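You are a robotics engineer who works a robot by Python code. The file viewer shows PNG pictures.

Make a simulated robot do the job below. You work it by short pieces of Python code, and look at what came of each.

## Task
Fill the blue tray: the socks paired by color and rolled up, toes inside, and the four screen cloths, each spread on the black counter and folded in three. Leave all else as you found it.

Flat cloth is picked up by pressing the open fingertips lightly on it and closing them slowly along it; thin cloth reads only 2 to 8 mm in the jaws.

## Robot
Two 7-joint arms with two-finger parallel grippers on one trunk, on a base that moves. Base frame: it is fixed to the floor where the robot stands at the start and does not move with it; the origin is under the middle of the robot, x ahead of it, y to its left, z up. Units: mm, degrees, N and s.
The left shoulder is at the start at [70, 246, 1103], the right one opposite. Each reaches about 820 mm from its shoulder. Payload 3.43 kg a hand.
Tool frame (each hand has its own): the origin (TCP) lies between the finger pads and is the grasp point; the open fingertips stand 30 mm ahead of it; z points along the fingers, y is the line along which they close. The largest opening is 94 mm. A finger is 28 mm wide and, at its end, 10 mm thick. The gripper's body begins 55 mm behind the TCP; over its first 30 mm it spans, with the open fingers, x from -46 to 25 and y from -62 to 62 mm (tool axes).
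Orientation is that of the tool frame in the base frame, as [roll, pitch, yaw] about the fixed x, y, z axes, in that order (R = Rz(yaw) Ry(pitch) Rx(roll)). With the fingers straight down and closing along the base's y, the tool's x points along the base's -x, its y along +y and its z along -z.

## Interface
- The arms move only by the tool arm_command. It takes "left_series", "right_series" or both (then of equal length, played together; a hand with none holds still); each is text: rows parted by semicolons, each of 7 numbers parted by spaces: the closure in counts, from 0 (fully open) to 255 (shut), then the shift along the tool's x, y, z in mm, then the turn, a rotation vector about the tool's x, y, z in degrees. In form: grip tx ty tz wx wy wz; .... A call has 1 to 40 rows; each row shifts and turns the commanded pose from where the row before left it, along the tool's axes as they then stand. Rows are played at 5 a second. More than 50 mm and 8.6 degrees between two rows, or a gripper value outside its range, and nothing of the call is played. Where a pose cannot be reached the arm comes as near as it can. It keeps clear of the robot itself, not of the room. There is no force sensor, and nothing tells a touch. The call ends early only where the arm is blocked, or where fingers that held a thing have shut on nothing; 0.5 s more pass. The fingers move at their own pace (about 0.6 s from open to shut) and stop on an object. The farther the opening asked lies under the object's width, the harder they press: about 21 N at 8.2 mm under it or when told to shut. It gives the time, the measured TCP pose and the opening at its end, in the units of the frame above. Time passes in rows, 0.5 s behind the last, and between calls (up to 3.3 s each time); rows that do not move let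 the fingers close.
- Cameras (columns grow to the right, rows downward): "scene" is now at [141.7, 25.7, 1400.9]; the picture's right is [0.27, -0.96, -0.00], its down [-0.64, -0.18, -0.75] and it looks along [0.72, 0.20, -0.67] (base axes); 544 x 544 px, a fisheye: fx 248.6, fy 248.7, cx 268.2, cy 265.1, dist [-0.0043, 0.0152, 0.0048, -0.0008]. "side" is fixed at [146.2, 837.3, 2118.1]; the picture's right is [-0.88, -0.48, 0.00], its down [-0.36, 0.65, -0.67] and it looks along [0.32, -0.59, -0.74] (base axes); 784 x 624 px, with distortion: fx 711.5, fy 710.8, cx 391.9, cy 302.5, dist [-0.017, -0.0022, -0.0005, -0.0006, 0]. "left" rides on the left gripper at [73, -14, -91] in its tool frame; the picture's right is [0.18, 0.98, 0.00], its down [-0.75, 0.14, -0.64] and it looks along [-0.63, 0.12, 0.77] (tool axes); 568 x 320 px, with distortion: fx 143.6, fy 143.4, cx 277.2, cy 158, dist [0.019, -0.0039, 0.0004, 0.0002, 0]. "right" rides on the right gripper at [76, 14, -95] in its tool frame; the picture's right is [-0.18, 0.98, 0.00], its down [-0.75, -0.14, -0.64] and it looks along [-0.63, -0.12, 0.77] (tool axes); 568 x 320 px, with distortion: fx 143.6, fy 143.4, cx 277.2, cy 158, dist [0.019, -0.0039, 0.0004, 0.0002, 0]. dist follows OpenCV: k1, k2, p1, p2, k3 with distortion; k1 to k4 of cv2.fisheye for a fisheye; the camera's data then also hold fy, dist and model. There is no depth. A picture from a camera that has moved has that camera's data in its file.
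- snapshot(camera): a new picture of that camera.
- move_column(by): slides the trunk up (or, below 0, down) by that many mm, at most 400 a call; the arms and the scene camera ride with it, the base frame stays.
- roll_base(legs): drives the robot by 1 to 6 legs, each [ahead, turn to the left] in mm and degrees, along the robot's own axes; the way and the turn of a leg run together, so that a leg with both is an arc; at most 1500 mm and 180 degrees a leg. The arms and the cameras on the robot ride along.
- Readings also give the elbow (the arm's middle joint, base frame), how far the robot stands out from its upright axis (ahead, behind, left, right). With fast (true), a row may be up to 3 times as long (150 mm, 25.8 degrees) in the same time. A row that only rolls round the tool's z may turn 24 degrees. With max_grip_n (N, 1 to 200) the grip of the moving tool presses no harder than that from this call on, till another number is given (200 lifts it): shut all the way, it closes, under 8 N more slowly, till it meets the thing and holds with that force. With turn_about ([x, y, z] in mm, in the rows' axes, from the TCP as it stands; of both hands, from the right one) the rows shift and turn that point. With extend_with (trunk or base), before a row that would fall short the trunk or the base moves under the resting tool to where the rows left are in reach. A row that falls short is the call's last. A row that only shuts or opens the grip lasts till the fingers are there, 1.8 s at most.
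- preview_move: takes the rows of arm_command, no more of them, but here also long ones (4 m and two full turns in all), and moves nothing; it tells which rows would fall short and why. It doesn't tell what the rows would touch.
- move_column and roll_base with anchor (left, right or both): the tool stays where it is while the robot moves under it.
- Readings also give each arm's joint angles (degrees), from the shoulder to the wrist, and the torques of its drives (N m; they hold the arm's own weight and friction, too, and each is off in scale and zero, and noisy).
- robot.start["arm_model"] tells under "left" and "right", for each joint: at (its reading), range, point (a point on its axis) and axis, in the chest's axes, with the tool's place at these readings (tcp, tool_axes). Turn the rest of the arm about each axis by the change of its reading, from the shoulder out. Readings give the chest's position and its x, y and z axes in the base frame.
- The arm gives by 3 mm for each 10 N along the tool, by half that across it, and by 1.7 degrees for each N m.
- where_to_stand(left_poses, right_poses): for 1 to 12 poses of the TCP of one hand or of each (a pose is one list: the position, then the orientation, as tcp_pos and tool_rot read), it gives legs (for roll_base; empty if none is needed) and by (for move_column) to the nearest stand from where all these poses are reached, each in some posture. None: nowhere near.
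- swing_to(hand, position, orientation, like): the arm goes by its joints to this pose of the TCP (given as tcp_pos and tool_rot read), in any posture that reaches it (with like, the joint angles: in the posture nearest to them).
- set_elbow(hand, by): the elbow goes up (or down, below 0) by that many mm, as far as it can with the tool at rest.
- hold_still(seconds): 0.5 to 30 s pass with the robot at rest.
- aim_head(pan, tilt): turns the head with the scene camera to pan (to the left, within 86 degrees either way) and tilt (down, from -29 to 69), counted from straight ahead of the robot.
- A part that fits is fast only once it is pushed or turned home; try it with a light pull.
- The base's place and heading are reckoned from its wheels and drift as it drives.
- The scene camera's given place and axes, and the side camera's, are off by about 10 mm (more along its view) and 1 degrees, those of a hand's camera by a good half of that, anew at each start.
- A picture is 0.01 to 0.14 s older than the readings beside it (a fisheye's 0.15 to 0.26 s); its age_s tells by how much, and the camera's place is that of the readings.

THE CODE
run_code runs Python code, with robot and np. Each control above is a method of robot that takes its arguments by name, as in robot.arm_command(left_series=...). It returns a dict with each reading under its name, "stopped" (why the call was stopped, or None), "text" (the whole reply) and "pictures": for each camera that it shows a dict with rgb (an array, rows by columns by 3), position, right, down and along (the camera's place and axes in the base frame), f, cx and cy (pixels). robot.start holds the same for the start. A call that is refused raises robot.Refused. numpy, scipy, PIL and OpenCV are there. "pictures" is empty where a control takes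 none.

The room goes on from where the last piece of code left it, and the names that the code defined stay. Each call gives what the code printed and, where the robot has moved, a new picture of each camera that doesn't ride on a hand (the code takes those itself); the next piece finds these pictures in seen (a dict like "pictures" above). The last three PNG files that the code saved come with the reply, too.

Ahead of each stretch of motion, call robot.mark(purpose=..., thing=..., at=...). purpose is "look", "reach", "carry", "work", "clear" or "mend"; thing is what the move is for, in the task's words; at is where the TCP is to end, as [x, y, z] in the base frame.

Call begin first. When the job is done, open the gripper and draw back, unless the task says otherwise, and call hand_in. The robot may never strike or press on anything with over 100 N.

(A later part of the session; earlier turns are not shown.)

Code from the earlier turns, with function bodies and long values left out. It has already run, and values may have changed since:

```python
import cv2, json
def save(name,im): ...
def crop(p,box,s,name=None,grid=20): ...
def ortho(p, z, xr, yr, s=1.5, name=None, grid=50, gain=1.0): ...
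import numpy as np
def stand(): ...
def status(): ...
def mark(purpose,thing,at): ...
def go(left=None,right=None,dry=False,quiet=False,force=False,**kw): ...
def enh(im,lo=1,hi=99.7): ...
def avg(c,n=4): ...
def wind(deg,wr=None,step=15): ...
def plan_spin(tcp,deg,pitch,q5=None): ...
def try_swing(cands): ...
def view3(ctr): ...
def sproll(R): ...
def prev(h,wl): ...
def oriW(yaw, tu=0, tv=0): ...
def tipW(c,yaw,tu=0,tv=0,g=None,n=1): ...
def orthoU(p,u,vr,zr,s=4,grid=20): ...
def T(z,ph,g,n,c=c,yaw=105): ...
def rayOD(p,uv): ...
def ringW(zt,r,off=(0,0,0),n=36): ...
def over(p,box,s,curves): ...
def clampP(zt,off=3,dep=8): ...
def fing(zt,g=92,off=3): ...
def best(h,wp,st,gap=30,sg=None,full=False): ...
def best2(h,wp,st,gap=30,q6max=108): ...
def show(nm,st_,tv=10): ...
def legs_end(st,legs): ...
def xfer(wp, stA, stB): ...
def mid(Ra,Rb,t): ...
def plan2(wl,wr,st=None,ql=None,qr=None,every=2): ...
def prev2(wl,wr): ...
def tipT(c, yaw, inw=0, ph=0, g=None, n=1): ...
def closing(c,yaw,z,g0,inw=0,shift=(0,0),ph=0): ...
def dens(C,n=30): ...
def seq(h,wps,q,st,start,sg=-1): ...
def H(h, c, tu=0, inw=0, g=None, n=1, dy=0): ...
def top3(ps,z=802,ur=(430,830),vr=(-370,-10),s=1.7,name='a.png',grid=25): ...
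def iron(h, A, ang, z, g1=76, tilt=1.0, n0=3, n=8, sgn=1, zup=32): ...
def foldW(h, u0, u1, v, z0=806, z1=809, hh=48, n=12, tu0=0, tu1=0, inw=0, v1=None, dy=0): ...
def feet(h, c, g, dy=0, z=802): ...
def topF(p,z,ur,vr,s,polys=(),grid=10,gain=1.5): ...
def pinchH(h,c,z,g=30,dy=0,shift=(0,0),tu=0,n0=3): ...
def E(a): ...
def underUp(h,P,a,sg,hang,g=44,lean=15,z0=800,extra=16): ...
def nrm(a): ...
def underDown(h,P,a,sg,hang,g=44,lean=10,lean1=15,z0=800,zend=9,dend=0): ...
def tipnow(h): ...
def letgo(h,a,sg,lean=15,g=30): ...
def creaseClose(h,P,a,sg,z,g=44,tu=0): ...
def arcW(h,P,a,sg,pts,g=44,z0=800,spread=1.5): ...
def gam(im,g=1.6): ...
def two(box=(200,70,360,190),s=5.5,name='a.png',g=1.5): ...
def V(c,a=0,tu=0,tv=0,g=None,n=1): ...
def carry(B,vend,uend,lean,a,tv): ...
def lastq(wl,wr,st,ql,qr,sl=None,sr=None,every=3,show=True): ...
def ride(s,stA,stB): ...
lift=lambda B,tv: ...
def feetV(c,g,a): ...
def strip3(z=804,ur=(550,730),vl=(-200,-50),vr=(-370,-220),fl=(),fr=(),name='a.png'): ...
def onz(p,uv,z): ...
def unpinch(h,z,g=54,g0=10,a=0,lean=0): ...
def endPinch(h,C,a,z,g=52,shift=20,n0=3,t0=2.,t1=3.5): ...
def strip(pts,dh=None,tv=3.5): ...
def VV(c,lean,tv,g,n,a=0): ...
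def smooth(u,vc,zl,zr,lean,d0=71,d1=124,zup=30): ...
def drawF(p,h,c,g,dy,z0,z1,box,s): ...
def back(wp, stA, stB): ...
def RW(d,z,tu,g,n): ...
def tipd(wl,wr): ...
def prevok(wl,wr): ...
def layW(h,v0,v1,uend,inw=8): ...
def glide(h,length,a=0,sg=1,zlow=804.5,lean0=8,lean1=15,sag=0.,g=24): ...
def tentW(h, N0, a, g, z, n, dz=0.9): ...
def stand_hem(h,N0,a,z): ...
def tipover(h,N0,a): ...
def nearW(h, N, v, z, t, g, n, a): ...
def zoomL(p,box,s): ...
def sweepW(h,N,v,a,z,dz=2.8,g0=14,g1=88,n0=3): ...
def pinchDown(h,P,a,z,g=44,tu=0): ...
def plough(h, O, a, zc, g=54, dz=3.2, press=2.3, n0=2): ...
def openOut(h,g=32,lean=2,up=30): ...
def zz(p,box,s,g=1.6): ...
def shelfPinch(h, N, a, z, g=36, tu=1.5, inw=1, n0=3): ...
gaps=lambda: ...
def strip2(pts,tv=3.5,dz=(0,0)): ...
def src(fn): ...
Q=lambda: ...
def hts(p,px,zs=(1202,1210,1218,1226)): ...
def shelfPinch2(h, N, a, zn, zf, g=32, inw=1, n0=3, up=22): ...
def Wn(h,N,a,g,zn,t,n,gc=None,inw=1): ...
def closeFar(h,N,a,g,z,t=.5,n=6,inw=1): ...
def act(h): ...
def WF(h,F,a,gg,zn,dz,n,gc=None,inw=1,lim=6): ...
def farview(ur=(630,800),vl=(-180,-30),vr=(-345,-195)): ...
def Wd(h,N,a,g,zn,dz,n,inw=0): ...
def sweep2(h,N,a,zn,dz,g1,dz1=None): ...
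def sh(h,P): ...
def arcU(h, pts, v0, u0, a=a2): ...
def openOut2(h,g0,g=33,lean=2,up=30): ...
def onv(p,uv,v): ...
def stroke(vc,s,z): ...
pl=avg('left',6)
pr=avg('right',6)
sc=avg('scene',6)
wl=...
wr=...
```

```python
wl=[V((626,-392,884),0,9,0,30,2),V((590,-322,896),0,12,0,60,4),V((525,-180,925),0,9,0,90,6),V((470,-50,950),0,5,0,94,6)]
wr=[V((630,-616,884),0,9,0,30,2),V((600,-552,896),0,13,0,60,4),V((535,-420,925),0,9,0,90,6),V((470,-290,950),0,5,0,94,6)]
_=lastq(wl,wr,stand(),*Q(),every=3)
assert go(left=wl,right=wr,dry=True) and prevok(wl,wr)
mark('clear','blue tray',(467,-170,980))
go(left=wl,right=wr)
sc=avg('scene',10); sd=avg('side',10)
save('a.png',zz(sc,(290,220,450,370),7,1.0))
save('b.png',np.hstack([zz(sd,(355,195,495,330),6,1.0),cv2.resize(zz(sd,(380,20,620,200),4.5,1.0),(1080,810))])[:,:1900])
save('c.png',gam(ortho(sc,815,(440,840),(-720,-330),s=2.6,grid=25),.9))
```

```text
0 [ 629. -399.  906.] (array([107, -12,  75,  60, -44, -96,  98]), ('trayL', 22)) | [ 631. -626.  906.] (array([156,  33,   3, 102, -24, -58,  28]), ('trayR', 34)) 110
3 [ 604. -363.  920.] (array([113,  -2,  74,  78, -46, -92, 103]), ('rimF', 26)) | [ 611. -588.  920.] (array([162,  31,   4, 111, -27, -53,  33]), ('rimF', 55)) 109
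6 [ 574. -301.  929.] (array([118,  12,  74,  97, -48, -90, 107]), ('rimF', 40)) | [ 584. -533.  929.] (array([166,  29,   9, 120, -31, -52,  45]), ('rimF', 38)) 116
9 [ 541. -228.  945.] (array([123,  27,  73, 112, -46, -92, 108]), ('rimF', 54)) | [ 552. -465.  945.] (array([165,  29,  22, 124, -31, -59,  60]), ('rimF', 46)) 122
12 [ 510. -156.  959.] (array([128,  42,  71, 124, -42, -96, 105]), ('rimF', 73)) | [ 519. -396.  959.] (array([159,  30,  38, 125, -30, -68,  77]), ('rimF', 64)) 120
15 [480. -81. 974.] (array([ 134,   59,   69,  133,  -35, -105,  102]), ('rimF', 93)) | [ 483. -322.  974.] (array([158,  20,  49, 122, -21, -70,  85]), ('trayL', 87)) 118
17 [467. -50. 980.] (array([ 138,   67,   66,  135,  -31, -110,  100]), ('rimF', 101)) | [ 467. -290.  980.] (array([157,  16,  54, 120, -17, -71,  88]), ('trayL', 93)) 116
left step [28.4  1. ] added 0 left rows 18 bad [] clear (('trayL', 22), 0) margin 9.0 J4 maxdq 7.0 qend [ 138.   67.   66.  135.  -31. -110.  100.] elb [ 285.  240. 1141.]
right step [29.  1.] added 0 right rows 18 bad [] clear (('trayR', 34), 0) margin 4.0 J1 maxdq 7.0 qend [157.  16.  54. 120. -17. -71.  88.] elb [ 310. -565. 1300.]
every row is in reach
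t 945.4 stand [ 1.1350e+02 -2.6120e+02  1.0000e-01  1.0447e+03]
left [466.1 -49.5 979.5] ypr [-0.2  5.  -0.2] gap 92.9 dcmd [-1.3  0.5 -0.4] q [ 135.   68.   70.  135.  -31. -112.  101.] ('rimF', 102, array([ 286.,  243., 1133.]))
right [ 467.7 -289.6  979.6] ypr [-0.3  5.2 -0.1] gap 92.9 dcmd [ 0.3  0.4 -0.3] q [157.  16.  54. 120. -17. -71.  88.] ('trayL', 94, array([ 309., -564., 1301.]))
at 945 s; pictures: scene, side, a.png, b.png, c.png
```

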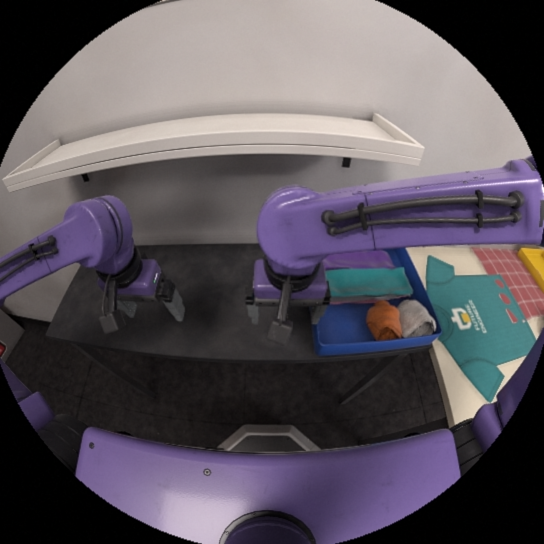

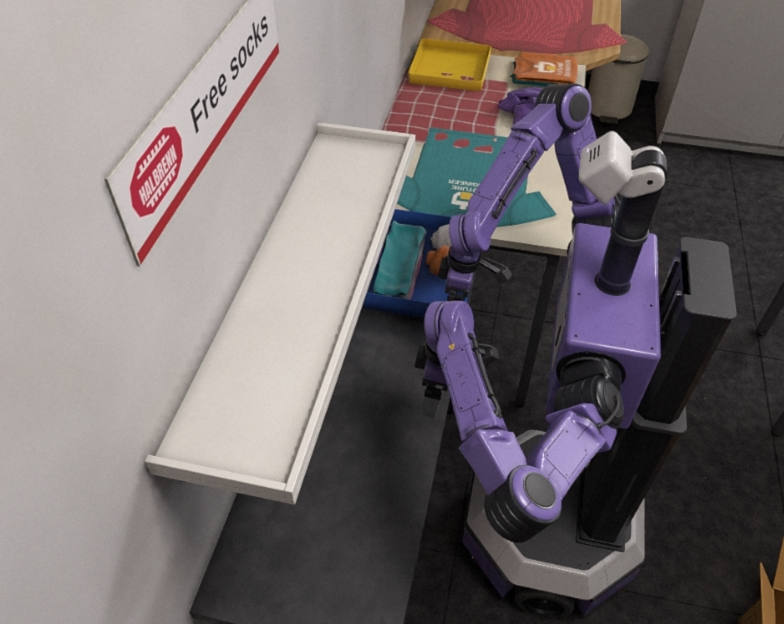

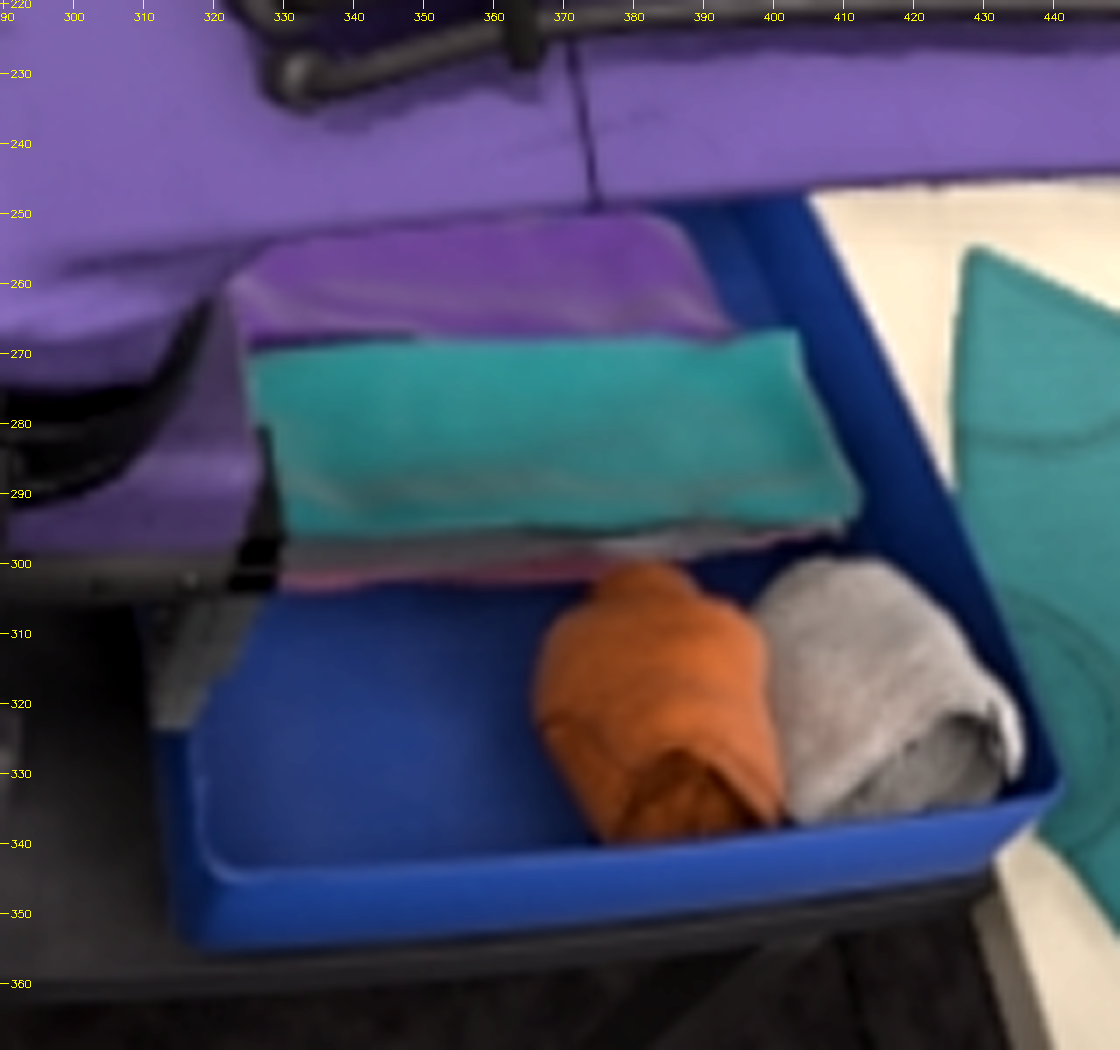

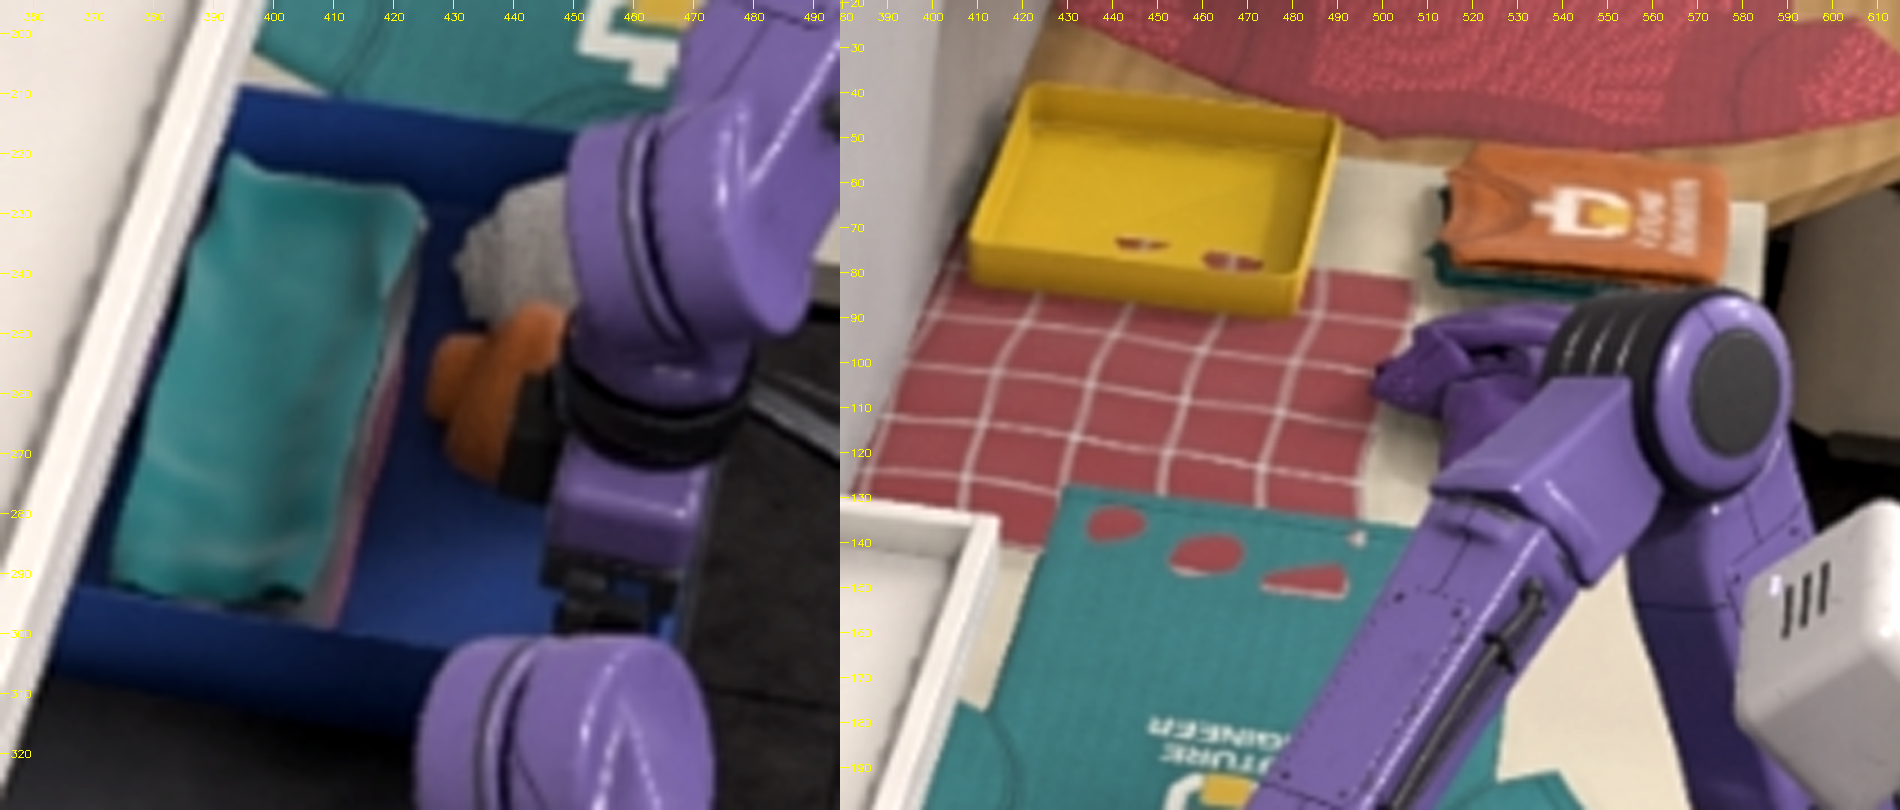

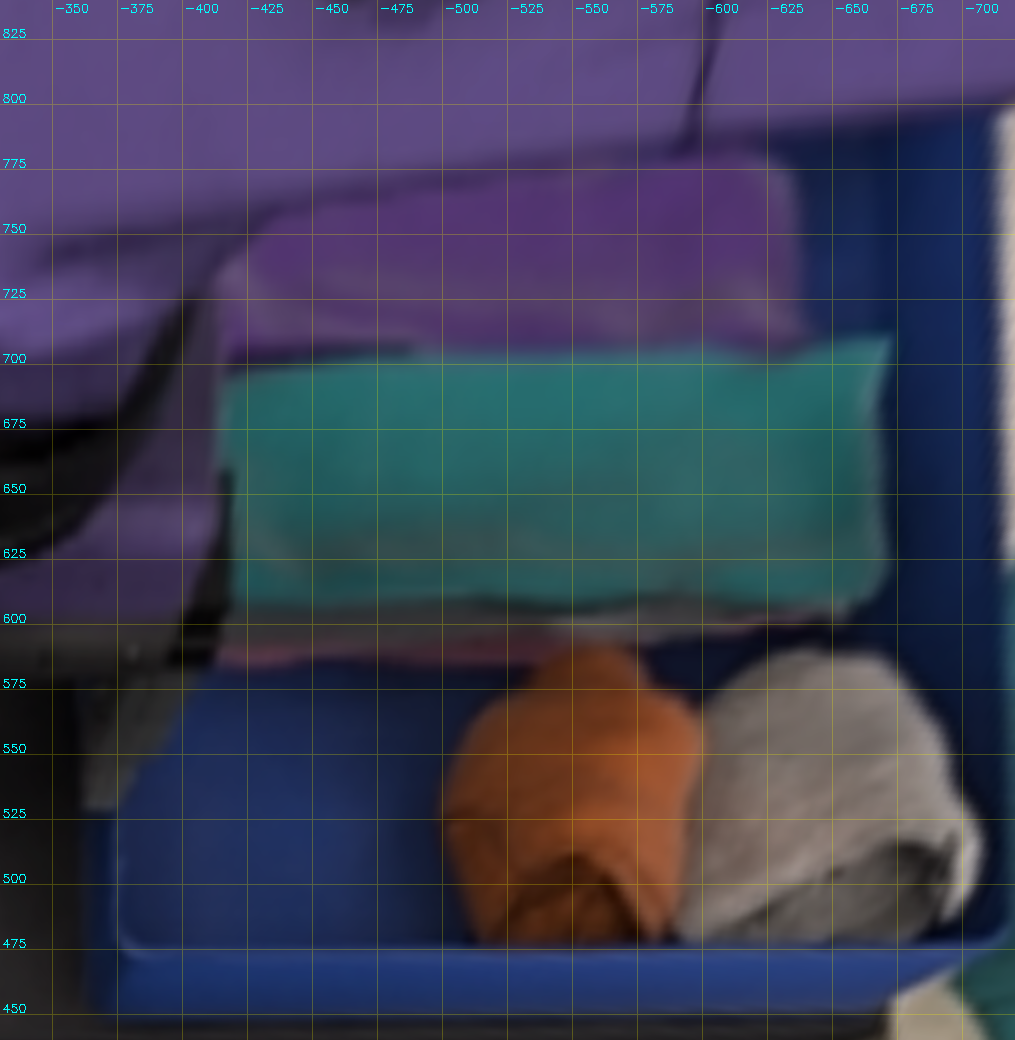

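```python
s0=robot.start['pictures']['side']['rgb']
save('a.png',np.hstack([cv2.resize(s0,None,fx=1.2,fy=1.2,interpolation=cv2.INTER_CUBIC),cv2.resize(sd['rgb'],None,fx=1.2,fy=1.2,interpolation=cv2.INTER_CUBIC)]))
save('b.png',np.hstack([crop({'rgb':s0},(350,20,630,330),3.3),crop(sd,(350,20,630,330),3.3)]))
status()
```

```text
t 945.4 stand [ 1.1350e+02 -2.6120e+02  1.0000e-01  1.0447e+03]
left [466.1 -49.5 979.5] ypr [-0.2  5.  -0.2] gap 92.9 dcmd [-1.3  0.5 -0.4] q [ 135.   68.   70.  135.  -31. -112.  101.] ('rimF', 102, array([ 286.,  243., 1133.]))
right [ 467.7 -289.6  979.6] ypr [-0.3  5.2 -0.1] gap 92.9 dcmd [ 0.3  0.4 -0.3] q [157.  16.  54. 120. -17. -71.  88.] ('trayL', 94, array([ 309., -564., 1301.]))
at 945 s; pictures: a.png, b.png
```

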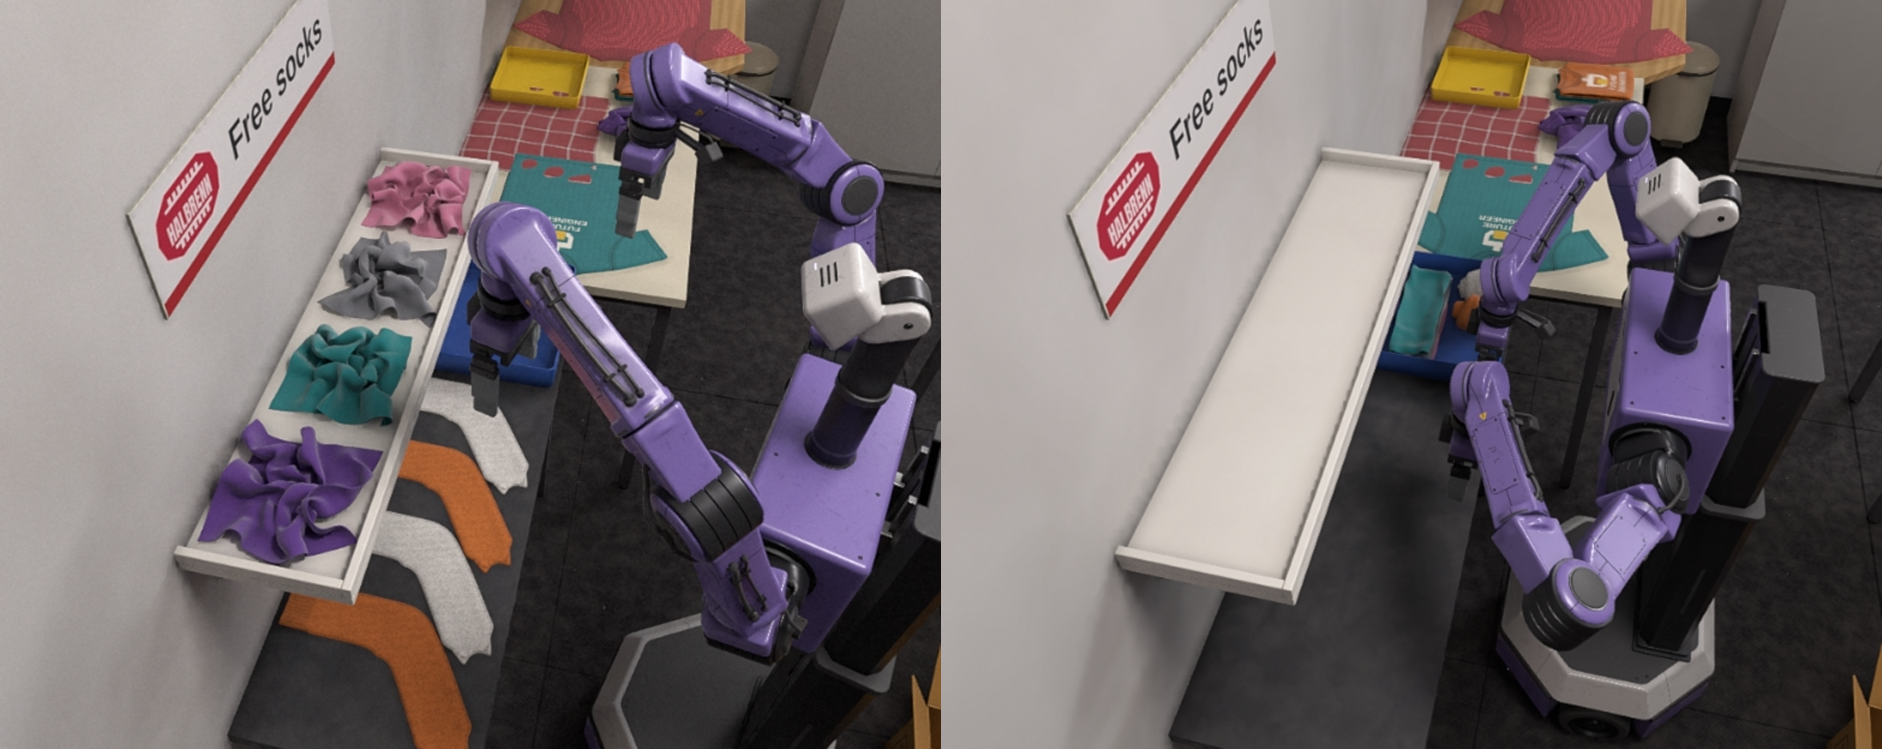

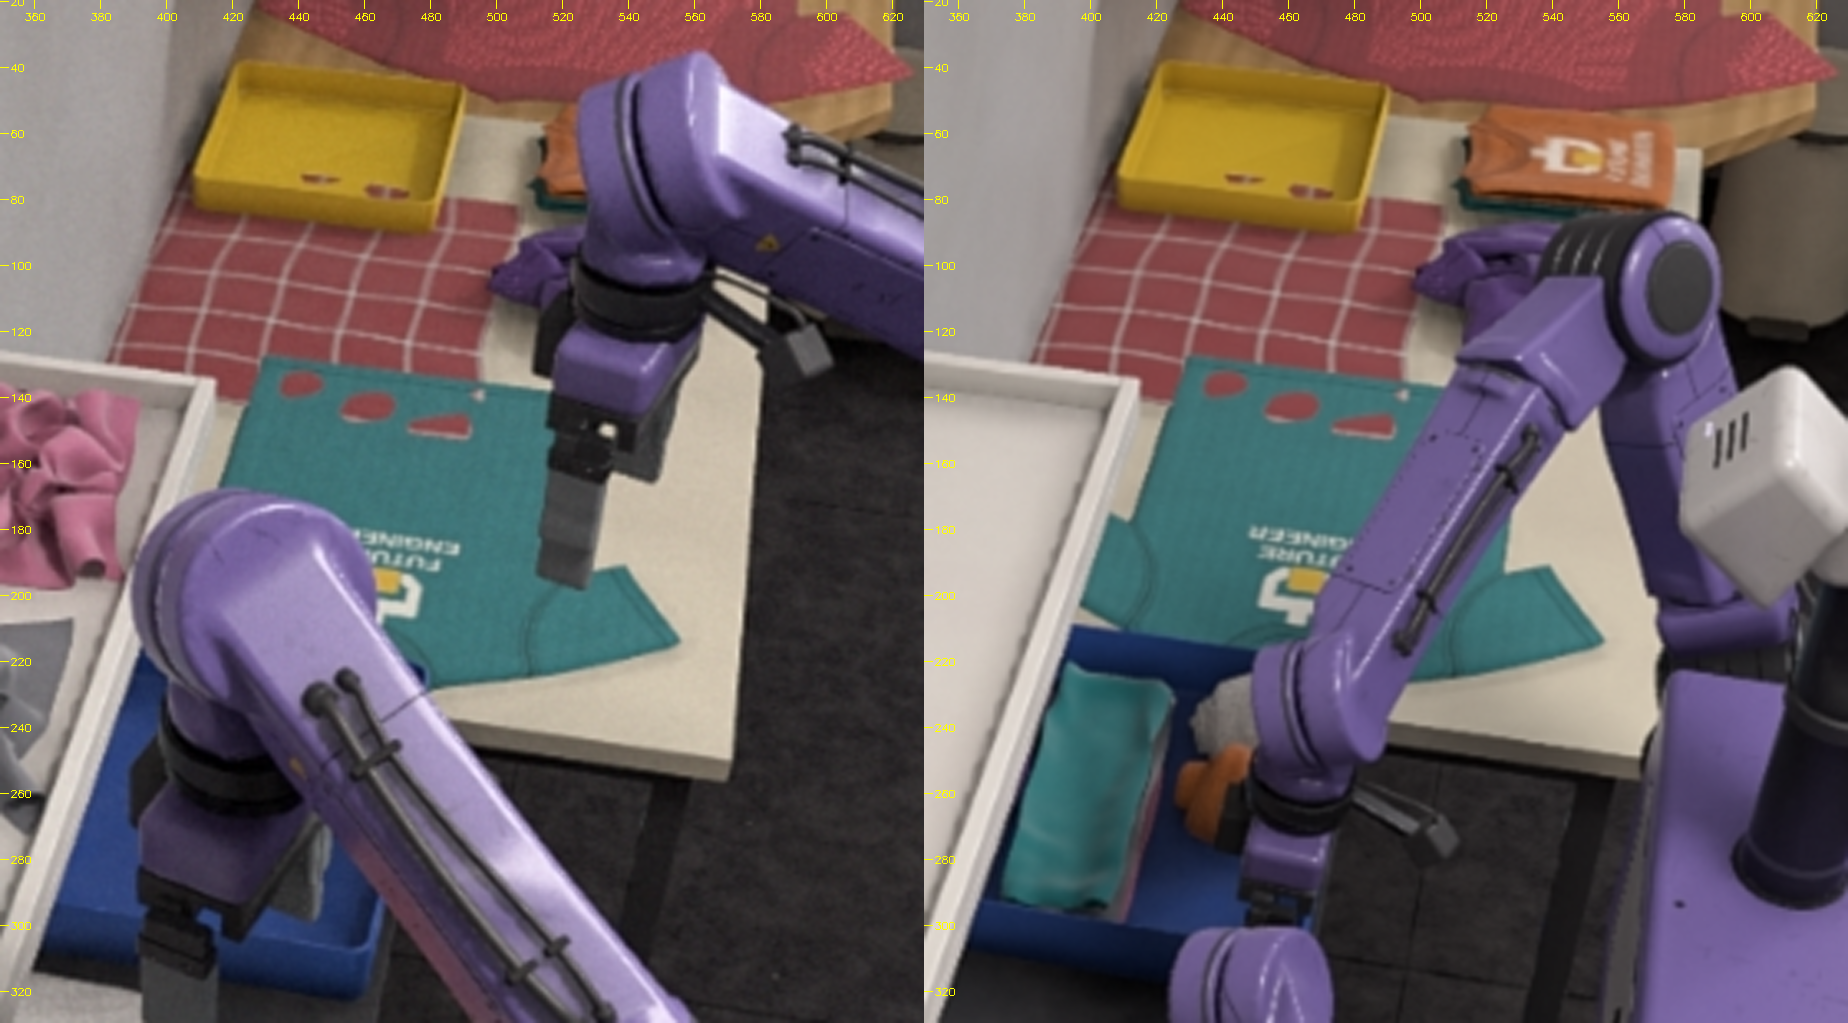

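Request:
hand_in()

```text
Handed in.
```

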